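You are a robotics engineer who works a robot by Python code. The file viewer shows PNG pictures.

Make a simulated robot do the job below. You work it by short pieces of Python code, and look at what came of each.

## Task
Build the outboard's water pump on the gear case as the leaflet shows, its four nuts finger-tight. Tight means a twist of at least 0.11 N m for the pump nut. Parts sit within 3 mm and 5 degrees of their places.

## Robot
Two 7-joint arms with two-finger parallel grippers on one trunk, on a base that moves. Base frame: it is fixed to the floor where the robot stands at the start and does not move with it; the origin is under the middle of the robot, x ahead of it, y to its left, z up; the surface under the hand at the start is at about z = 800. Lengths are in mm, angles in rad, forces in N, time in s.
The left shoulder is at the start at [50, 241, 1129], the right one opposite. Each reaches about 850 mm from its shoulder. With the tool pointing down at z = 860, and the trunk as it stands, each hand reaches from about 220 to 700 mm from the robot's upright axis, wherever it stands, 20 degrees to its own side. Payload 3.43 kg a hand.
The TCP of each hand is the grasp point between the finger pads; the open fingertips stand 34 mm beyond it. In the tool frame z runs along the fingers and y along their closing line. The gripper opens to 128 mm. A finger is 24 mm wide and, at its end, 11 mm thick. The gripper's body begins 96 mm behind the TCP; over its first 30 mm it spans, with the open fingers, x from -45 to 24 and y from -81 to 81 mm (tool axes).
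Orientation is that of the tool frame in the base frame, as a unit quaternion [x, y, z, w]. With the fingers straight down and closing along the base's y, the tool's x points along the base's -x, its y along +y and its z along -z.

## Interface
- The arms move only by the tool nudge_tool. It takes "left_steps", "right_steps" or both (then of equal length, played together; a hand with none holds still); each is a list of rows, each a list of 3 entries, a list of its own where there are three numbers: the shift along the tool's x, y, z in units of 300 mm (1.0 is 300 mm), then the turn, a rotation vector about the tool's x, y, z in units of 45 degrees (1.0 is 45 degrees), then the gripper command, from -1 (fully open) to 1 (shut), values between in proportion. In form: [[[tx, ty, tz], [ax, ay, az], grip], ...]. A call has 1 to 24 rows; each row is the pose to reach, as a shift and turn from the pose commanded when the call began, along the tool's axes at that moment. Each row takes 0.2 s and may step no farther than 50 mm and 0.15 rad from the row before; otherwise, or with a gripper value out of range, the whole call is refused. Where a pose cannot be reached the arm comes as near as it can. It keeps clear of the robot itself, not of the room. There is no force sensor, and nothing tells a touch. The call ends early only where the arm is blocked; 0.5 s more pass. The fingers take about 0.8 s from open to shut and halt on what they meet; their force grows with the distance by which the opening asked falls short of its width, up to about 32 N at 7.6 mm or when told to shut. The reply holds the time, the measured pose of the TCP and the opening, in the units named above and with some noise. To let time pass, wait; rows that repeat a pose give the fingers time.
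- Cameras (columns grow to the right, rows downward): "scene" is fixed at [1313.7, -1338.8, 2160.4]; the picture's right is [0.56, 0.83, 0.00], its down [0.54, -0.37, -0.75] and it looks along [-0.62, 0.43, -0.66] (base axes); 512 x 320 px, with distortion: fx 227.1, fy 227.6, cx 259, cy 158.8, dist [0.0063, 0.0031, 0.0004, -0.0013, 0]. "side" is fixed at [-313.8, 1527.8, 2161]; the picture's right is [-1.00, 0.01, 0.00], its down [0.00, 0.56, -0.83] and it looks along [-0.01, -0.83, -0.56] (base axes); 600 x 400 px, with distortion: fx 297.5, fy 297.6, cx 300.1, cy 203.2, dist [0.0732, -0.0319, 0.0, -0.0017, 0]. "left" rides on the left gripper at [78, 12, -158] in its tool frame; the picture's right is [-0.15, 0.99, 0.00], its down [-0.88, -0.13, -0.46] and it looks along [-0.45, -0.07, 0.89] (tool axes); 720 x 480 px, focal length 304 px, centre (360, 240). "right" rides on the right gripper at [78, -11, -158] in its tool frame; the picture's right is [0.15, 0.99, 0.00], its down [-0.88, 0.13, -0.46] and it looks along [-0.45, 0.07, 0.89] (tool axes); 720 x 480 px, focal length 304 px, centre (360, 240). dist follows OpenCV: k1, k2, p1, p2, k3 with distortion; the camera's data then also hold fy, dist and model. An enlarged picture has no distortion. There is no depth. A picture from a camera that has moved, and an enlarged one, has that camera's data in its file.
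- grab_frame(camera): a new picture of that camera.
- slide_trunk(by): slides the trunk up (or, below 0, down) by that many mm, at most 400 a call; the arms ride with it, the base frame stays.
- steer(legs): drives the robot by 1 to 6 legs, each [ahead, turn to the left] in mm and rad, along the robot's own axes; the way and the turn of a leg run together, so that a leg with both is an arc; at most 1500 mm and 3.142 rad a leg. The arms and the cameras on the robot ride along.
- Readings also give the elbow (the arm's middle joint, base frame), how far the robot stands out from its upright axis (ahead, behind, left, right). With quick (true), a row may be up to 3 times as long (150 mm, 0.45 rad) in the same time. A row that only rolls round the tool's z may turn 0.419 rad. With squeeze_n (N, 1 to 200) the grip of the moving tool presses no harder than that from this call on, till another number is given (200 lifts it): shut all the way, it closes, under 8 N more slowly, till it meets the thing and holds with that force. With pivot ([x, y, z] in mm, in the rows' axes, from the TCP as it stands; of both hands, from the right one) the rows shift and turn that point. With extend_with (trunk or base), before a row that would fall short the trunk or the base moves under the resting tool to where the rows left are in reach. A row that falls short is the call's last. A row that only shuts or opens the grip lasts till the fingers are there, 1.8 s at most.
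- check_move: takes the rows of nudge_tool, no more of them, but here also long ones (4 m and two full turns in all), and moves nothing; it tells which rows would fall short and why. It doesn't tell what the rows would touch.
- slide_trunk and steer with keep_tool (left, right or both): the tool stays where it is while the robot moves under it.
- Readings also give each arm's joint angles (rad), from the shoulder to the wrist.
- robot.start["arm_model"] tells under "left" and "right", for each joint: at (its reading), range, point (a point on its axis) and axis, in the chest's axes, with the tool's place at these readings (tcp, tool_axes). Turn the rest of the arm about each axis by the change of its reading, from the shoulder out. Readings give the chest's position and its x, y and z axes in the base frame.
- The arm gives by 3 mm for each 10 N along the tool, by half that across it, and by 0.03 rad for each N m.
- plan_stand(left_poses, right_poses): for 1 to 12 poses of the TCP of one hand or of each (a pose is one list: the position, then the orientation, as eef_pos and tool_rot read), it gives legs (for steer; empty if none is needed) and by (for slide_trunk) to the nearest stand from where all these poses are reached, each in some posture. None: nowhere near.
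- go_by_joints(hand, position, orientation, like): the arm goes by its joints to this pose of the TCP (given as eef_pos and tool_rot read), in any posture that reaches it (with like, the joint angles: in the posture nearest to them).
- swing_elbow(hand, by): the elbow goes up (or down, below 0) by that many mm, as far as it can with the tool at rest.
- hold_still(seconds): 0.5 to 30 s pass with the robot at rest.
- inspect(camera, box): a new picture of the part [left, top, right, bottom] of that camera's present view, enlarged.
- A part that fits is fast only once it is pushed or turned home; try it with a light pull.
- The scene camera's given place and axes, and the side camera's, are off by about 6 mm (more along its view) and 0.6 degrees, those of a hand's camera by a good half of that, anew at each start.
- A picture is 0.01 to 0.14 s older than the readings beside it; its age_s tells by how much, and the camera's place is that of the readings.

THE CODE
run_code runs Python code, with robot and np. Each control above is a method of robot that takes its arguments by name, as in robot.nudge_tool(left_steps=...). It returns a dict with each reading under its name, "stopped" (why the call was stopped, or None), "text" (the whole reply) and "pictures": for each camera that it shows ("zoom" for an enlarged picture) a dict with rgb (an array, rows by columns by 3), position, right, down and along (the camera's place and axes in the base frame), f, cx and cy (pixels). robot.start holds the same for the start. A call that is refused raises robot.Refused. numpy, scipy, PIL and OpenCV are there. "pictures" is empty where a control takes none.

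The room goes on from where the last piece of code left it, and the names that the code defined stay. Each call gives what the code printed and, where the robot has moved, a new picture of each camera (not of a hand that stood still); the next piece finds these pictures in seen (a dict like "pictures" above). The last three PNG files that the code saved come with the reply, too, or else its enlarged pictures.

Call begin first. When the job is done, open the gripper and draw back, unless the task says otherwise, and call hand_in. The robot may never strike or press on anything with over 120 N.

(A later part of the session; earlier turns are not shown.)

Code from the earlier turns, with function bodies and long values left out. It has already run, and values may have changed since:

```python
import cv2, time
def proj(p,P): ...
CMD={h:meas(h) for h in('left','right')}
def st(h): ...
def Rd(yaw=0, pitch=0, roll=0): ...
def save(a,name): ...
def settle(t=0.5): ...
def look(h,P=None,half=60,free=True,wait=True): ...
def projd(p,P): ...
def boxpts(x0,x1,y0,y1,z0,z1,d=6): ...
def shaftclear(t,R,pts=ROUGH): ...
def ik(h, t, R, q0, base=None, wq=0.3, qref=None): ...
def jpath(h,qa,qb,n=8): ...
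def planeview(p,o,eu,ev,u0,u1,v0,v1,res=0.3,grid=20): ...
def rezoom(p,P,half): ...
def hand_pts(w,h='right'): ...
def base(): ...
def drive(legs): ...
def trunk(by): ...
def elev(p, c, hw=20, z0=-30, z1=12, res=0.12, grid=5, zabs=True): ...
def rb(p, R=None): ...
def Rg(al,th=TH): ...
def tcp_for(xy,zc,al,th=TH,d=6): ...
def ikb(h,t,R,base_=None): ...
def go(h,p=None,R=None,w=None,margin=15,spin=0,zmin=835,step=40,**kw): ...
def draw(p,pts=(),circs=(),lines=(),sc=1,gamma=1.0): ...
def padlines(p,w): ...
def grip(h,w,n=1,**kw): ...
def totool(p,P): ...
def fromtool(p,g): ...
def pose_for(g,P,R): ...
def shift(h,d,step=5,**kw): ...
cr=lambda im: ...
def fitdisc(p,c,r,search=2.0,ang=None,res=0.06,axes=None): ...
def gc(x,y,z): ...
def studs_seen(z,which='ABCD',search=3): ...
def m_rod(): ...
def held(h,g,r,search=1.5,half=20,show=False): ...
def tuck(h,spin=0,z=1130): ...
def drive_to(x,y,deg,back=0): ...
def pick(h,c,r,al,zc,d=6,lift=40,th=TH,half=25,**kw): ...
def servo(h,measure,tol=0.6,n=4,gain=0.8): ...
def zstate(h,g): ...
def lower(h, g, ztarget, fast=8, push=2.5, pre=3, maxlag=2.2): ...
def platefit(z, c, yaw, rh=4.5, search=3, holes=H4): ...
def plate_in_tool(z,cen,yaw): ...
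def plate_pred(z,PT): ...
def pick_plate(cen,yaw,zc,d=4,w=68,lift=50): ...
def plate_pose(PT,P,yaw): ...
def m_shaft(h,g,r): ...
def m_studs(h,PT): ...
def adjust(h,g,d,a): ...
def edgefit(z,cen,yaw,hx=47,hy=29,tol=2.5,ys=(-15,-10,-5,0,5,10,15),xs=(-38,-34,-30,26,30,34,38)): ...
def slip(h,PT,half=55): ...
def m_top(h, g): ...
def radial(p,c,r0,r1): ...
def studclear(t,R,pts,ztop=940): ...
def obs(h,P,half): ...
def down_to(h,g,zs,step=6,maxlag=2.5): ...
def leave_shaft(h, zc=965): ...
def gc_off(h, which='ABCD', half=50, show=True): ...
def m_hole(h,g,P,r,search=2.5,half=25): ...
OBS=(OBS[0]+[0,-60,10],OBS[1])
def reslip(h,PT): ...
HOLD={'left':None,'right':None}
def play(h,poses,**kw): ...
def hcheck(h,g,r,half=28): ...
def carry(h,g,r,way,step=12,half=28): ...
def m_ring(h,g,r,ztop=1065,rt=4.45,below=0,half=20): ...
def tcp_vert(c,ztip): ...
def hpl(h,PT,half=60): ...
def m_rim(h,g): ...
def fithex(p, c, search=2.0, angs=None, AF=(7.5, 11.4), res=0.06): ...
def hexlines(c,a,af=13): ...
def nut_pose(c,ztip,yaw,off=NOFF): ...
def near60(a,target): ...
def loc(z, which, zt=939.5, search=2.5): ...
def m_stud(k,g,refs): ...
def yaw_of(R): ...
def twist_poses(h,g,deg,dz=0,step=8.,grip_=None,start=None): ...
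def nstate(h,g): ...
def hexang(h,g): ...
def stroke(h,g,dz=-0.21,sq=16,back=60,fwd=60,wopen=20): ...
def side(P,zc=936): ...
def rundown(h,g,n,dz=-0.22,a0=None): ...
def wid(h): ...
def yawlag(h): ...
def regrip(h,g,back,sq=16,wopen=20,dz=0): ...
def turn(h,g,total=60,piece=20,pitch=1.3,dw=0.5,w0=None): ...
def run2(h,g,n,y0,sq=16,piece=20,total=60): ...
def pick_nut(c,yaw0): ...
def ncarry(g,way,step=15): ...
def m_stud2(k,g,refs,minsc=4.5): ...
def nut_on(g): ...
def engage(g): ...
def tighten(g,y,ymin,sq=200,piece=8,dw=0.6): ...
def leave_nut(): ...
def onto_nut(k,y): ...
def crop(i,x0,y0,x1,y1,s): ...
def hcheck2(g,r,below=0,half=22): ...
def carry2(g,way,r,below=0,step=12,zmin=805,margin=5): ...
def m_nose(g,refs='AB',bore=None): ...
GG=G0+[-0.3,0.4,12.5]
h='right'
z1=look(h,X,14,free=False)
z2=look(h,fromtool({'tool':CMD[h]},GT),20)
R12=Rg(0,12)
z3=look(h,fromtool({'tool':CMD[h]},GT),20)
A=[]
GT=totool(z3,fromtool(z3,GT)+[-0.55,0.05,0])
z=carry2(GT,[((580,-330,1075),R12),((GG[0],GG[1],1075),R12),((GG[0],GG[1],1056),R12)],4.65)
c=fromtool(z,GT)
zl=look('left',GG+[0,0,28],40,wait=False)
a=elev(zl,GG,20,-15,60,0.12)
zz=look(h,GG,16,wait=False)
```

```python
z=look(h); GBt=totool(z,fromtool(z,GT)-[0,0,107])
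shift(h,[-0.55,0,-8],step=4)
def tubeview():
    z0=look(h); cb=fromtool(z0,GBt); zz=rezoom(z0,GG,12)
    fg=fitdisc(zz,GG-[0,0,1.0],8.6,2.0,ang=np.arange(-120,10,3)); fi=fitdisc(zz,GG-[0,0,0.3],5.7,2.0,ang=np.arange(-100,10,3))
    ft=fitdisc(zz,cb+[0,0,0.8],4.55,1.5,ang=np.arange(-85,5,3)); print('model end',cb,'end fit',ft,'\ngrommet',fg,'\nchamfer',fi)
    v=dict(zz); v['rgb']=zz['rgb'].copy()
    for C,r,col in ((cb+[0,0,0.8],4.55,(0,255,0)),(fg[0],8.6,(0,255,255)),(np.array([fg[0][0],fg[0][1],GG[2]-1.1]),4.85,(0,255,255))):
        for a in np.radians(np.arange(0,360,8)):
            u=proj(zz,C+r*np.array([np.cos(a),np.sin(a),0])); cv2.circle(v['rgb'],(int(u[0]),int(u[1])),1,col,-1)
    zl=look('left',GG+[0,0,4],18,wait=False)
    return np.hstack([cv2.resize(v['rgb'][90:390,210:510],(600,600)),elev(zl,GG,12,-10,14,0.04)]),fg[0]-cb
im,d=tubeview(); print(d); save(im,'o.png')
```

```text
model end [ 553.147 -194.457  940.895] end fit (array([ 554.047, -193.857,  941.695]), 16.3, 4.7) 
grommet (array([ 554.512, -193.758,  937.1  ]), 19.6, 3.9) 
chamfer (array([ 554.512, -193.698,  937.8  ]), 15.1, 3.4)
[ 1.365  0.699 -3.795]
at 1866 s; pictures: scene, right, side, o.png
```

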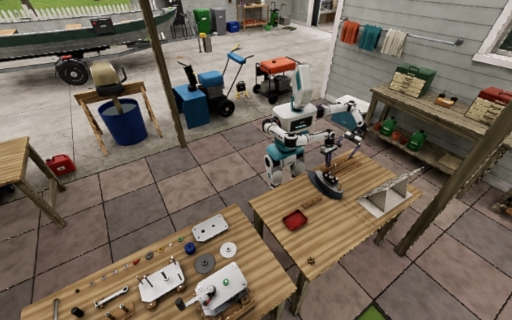

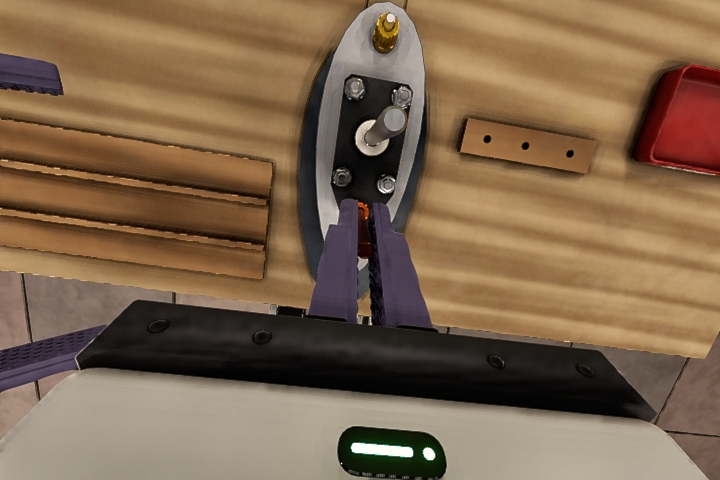

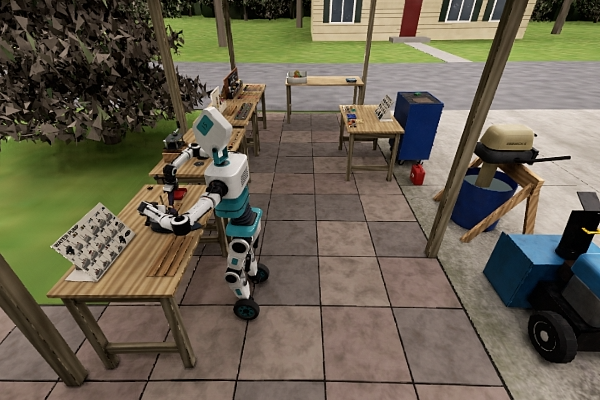

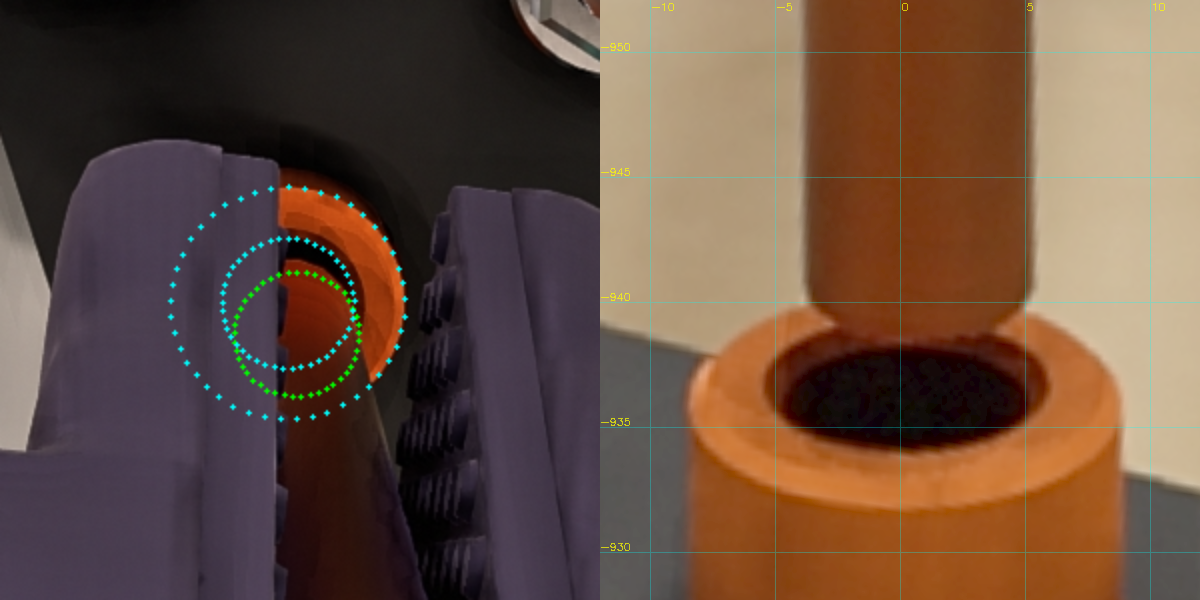

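```python
GBt=GBt+CMD[h][1].inv().apply([0.9,0.6,0])
shift(h,[0.45,0.1,0],chk=False)
down_to(h,GBt,[938.5,936.5,934,930,925,920],step=2,maxlag=3.0)
zl=look('left',GG+[0,0,4],24,wait=False); save(elev(zl,GG,16,-18,22,0.07),'o.png')
```

```text
part z 938.4 tool-cmd [ 0.132 -0.489 -0.149] w 8.2
  part z 936.3 tool-cmd [-1.462 -1.522 -0.207] w 8.2
  part z 933.7 tool-cmd [-0.43  -0.562 -0.328] w 8.2
  part z 930.3 tool-cmd [-0.231 -1.236  0.316] w 8.2
  part z 923.6 tool-cmd [-0.35  -0.454 -1.415] w 8.2
  part z 920.5 tool-cmd [-0.502 -0.386  0.507] w 8.2
at 1873 s; pictures: scene, right, side, o.png
```

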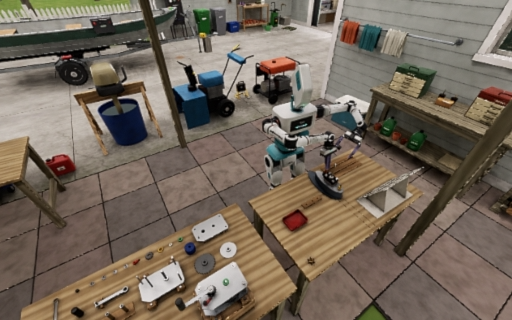

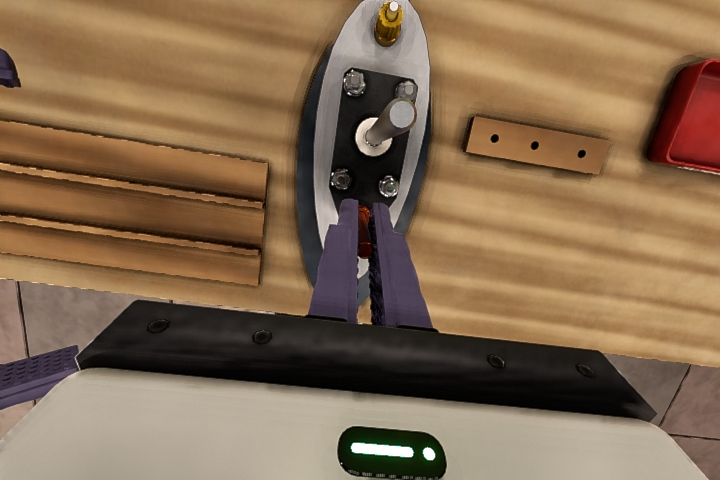

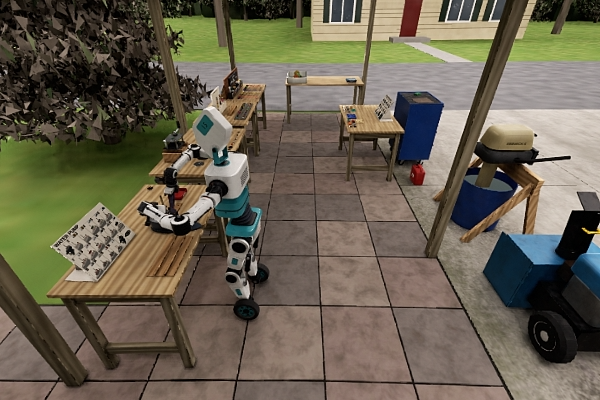

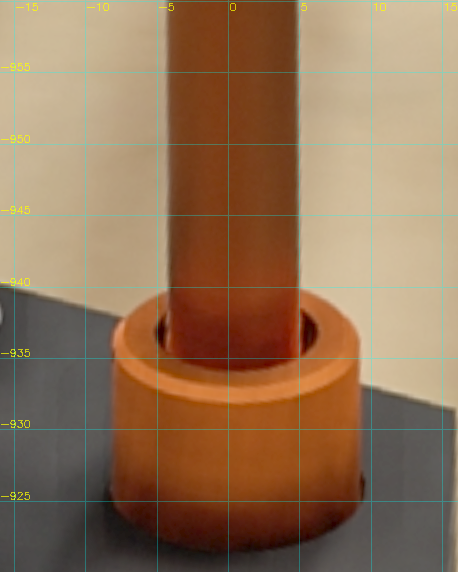

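```python
zt=lower(h,GBt,915.6,push=3.5)
z=look(h,fromtool({'tool':CMD[h]},GT),20,free=False); f=fitdisc(z,fromtool(z,GT),4.65,1.5); print('in grip',totool(z,f[0])-GT,f[1:])
save(obs('left',GG+[10,0,30],55),'o.png')
```

```text
part z 919.4 tool-cmd [-0.878 -0.711  0.841] w 8.2
  part z 917.4 tool-cmd [-0.136 -0.396  0.268] w 8.2
  part z 916.5 tool-cmd [ 0.746 -1.14   0.922] w 8.2
  part z 916.5 tool-cmd [ 0.649 -1.075  2.395] w 8.2
  part z 916.5 tool-cmd [ 0.593 -1.074  3.884] w 8.2
in grip [-0.059 -0.06  -0.013] (11.5, 2.6)
at 1879 s; pictures: scene, right, side, o.png
```

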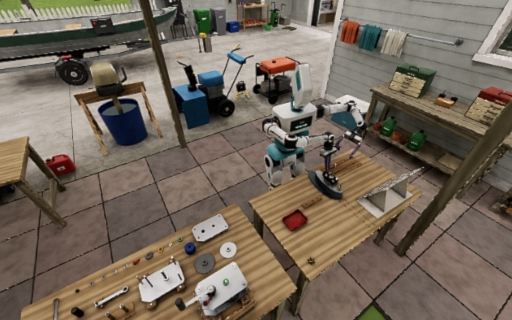

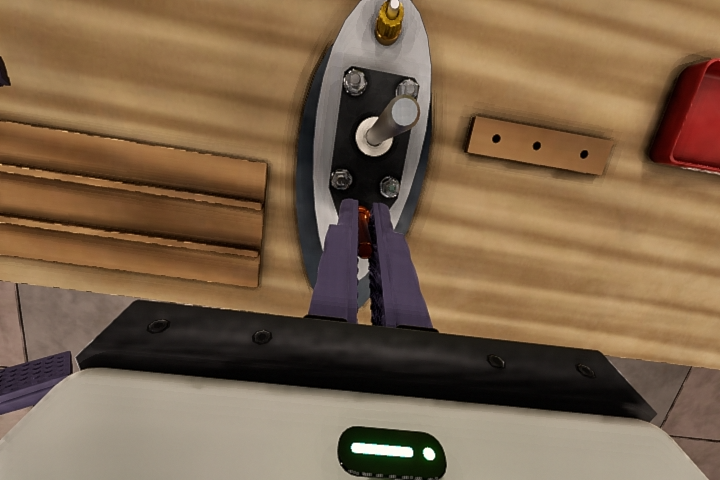

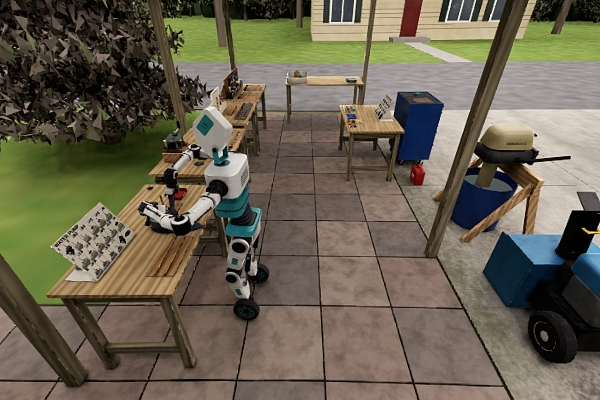

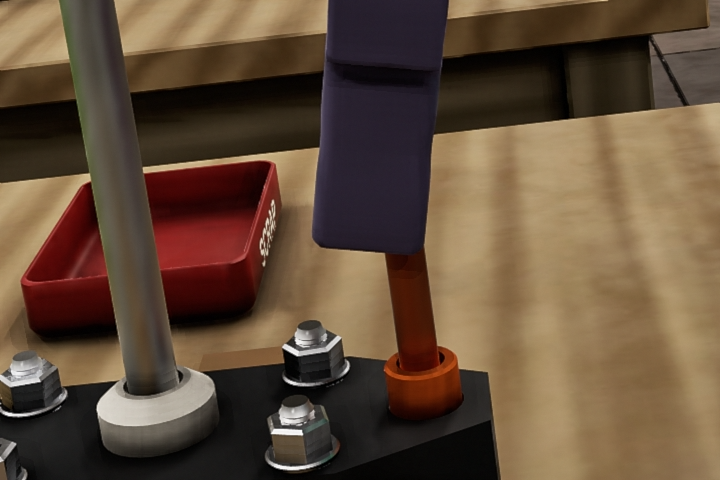

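```python
shift(h,[0,0,3.4],step=2,chk=False); HOLD[h]=None; grip(h,16,n=2); grip(h,36,n=2); settle()
shift(h,[0,0,80],step=10); shift(h,[-20,-40,10],step=15)
zl=look('left',GG+[0,0,40],62,wait=False); a=elev(zl,GG,16,-18,95,0.15)
go(h,[560,-330,1075],Rd(130,20),w=100); OBS2=(OBS[0]+[-45,0,10],OBS[1]); go(h,*OBS2)
zr=look('right',GG+[0,0,40],62); b=elev(zr,GG,16,-18,95,0.15)
save(np.hstack([a,b,np.pad(obs('right',gc(0,0,950),100),((0,a.shape[0]-480),(0,0),(0,0)))]),'o.png')
```

```text
at 1890 s; pictures: scene, right, side, o.png
```

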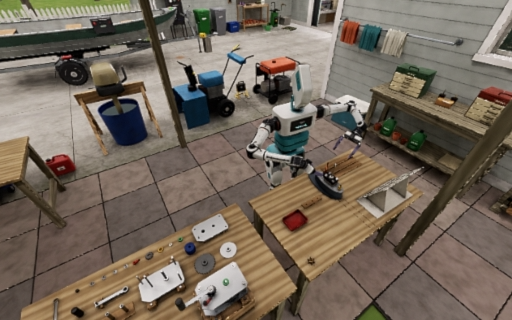

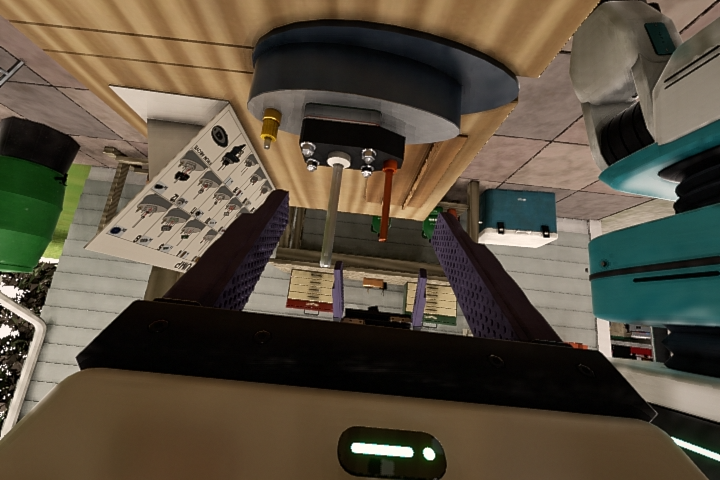

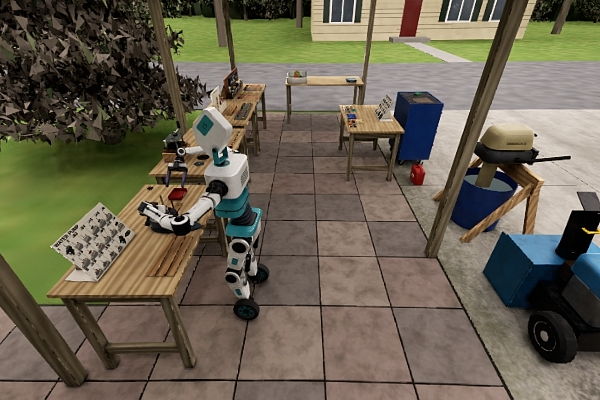

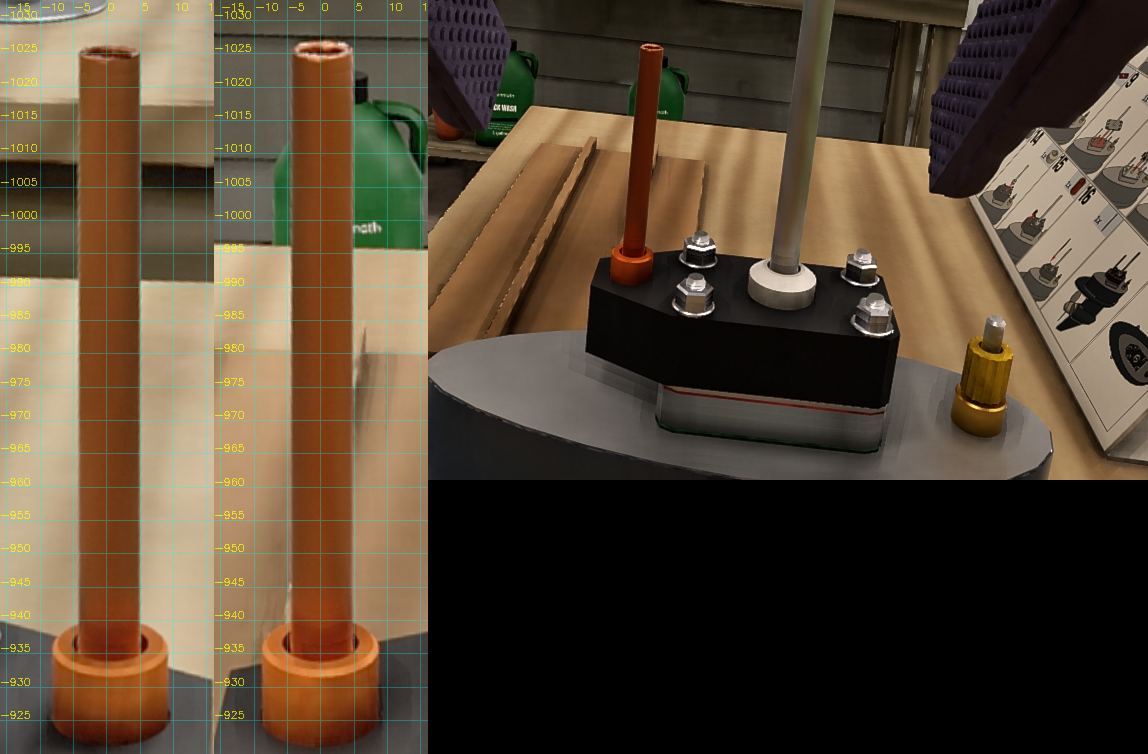

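```python
go('right',CMD['right'][0]+[0,-45,10],w=128); go('left',CMD['left'][0]+[0,50,10],w=128)
robot.hold_still(seconds=3.0); settle()
A=obs('right',gc(10,0,912),72); B=obs('left',gc(10,0,912),72)
C=obs('right',gc(0,0,975),115); D=obs('left',gc(0,0,975),115)
st('left'); st('right')
save(np.vstack([np.hstack([A,B]),np.hstack([C,D])]),'o.png')
```

```text
left t 1895.0 pos [ 544.9   30.4 1071.4] err [ 0.609 -0.232  1.334] rot err deg [ 0.06  -0.006 -0.062] w 128.0 q [1.686, 1.525, -1.669, 1.899, 2.361, -1.152, -1.162]
right t 1895.0 pos [ 577.8 -411.1 1077.6] err [ 0.063  0.619 -0.339] rot err deg [-0.013  0.03   0.066] w 128.0 q [1.463, 0.974, -1.374, 1.587, 2.267, -1.225, -1.094]
at 1895 s; pictures: scene, right, left, side, o.png
```

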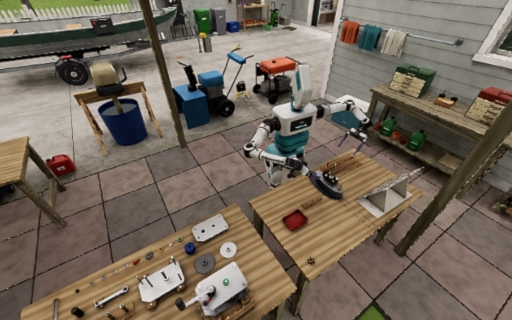

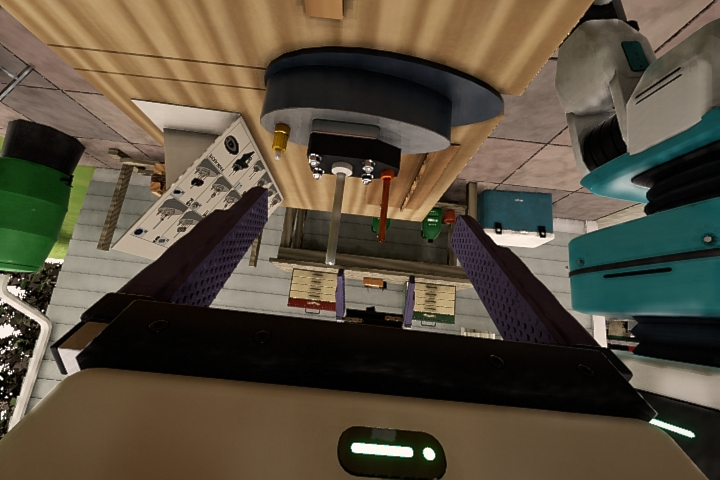

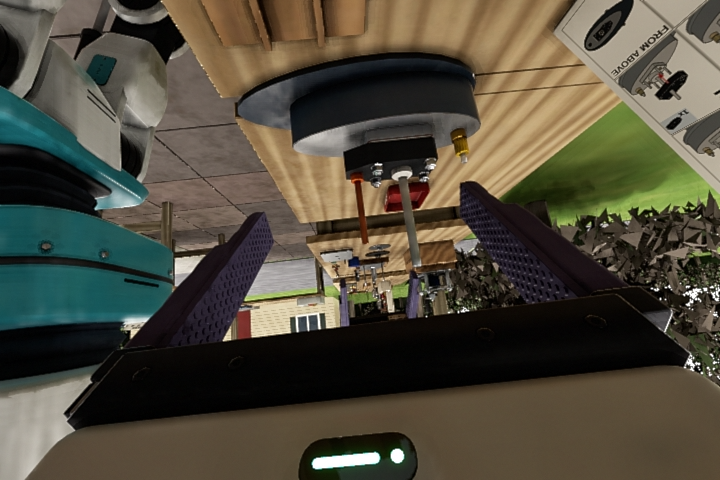

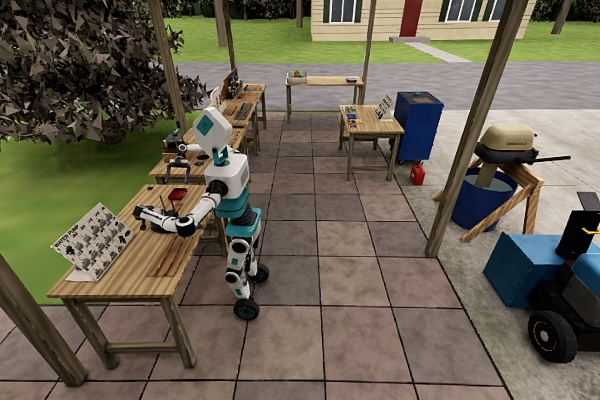

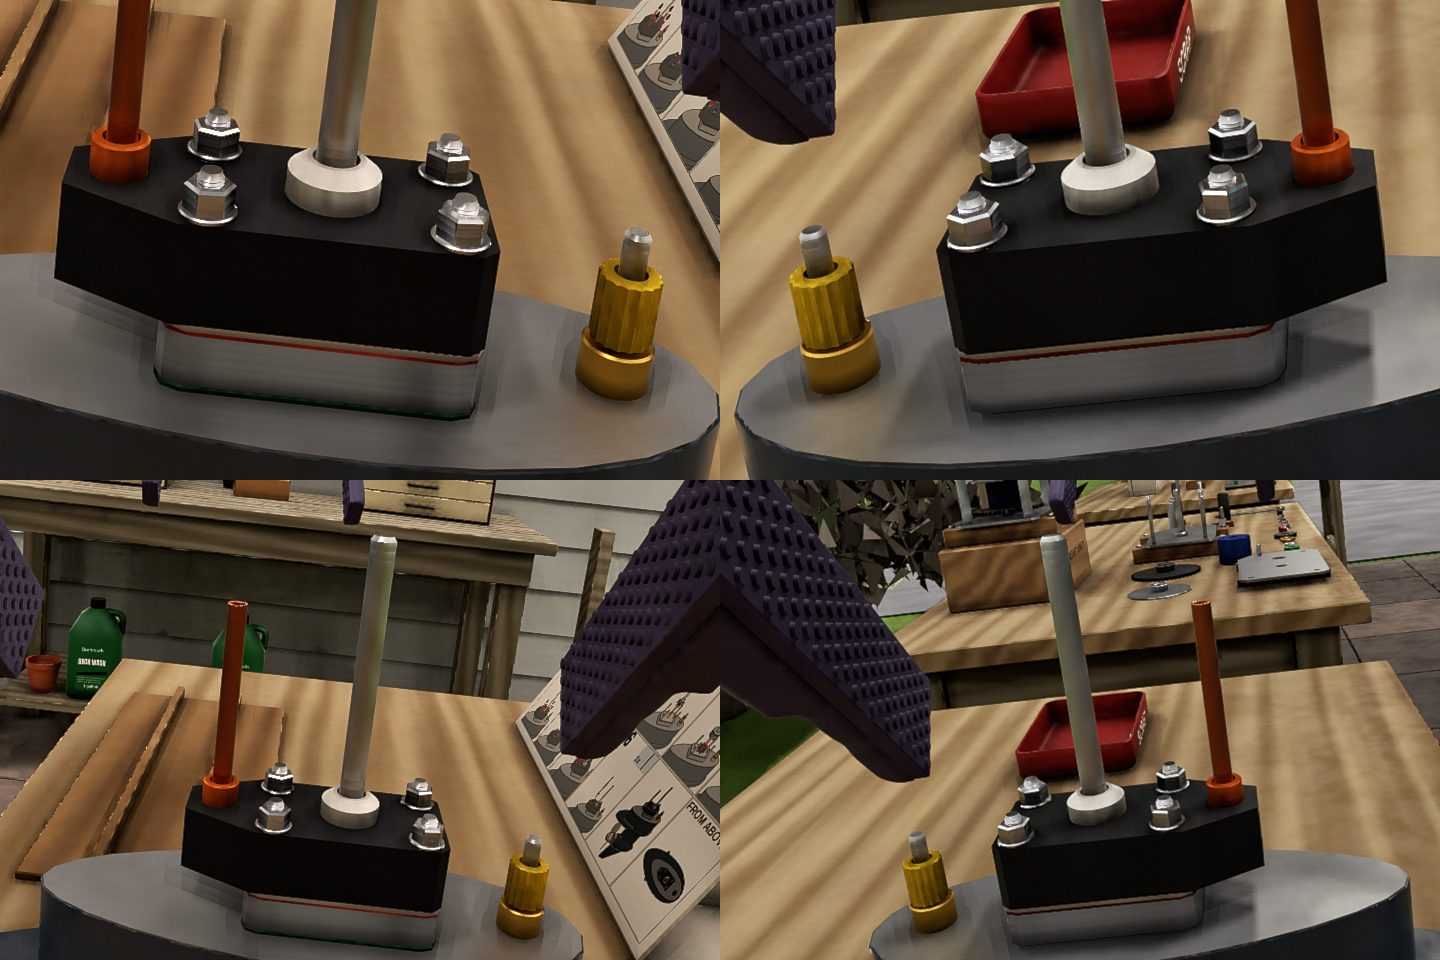

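Request:
hand_in()

```text
Handed in.
```

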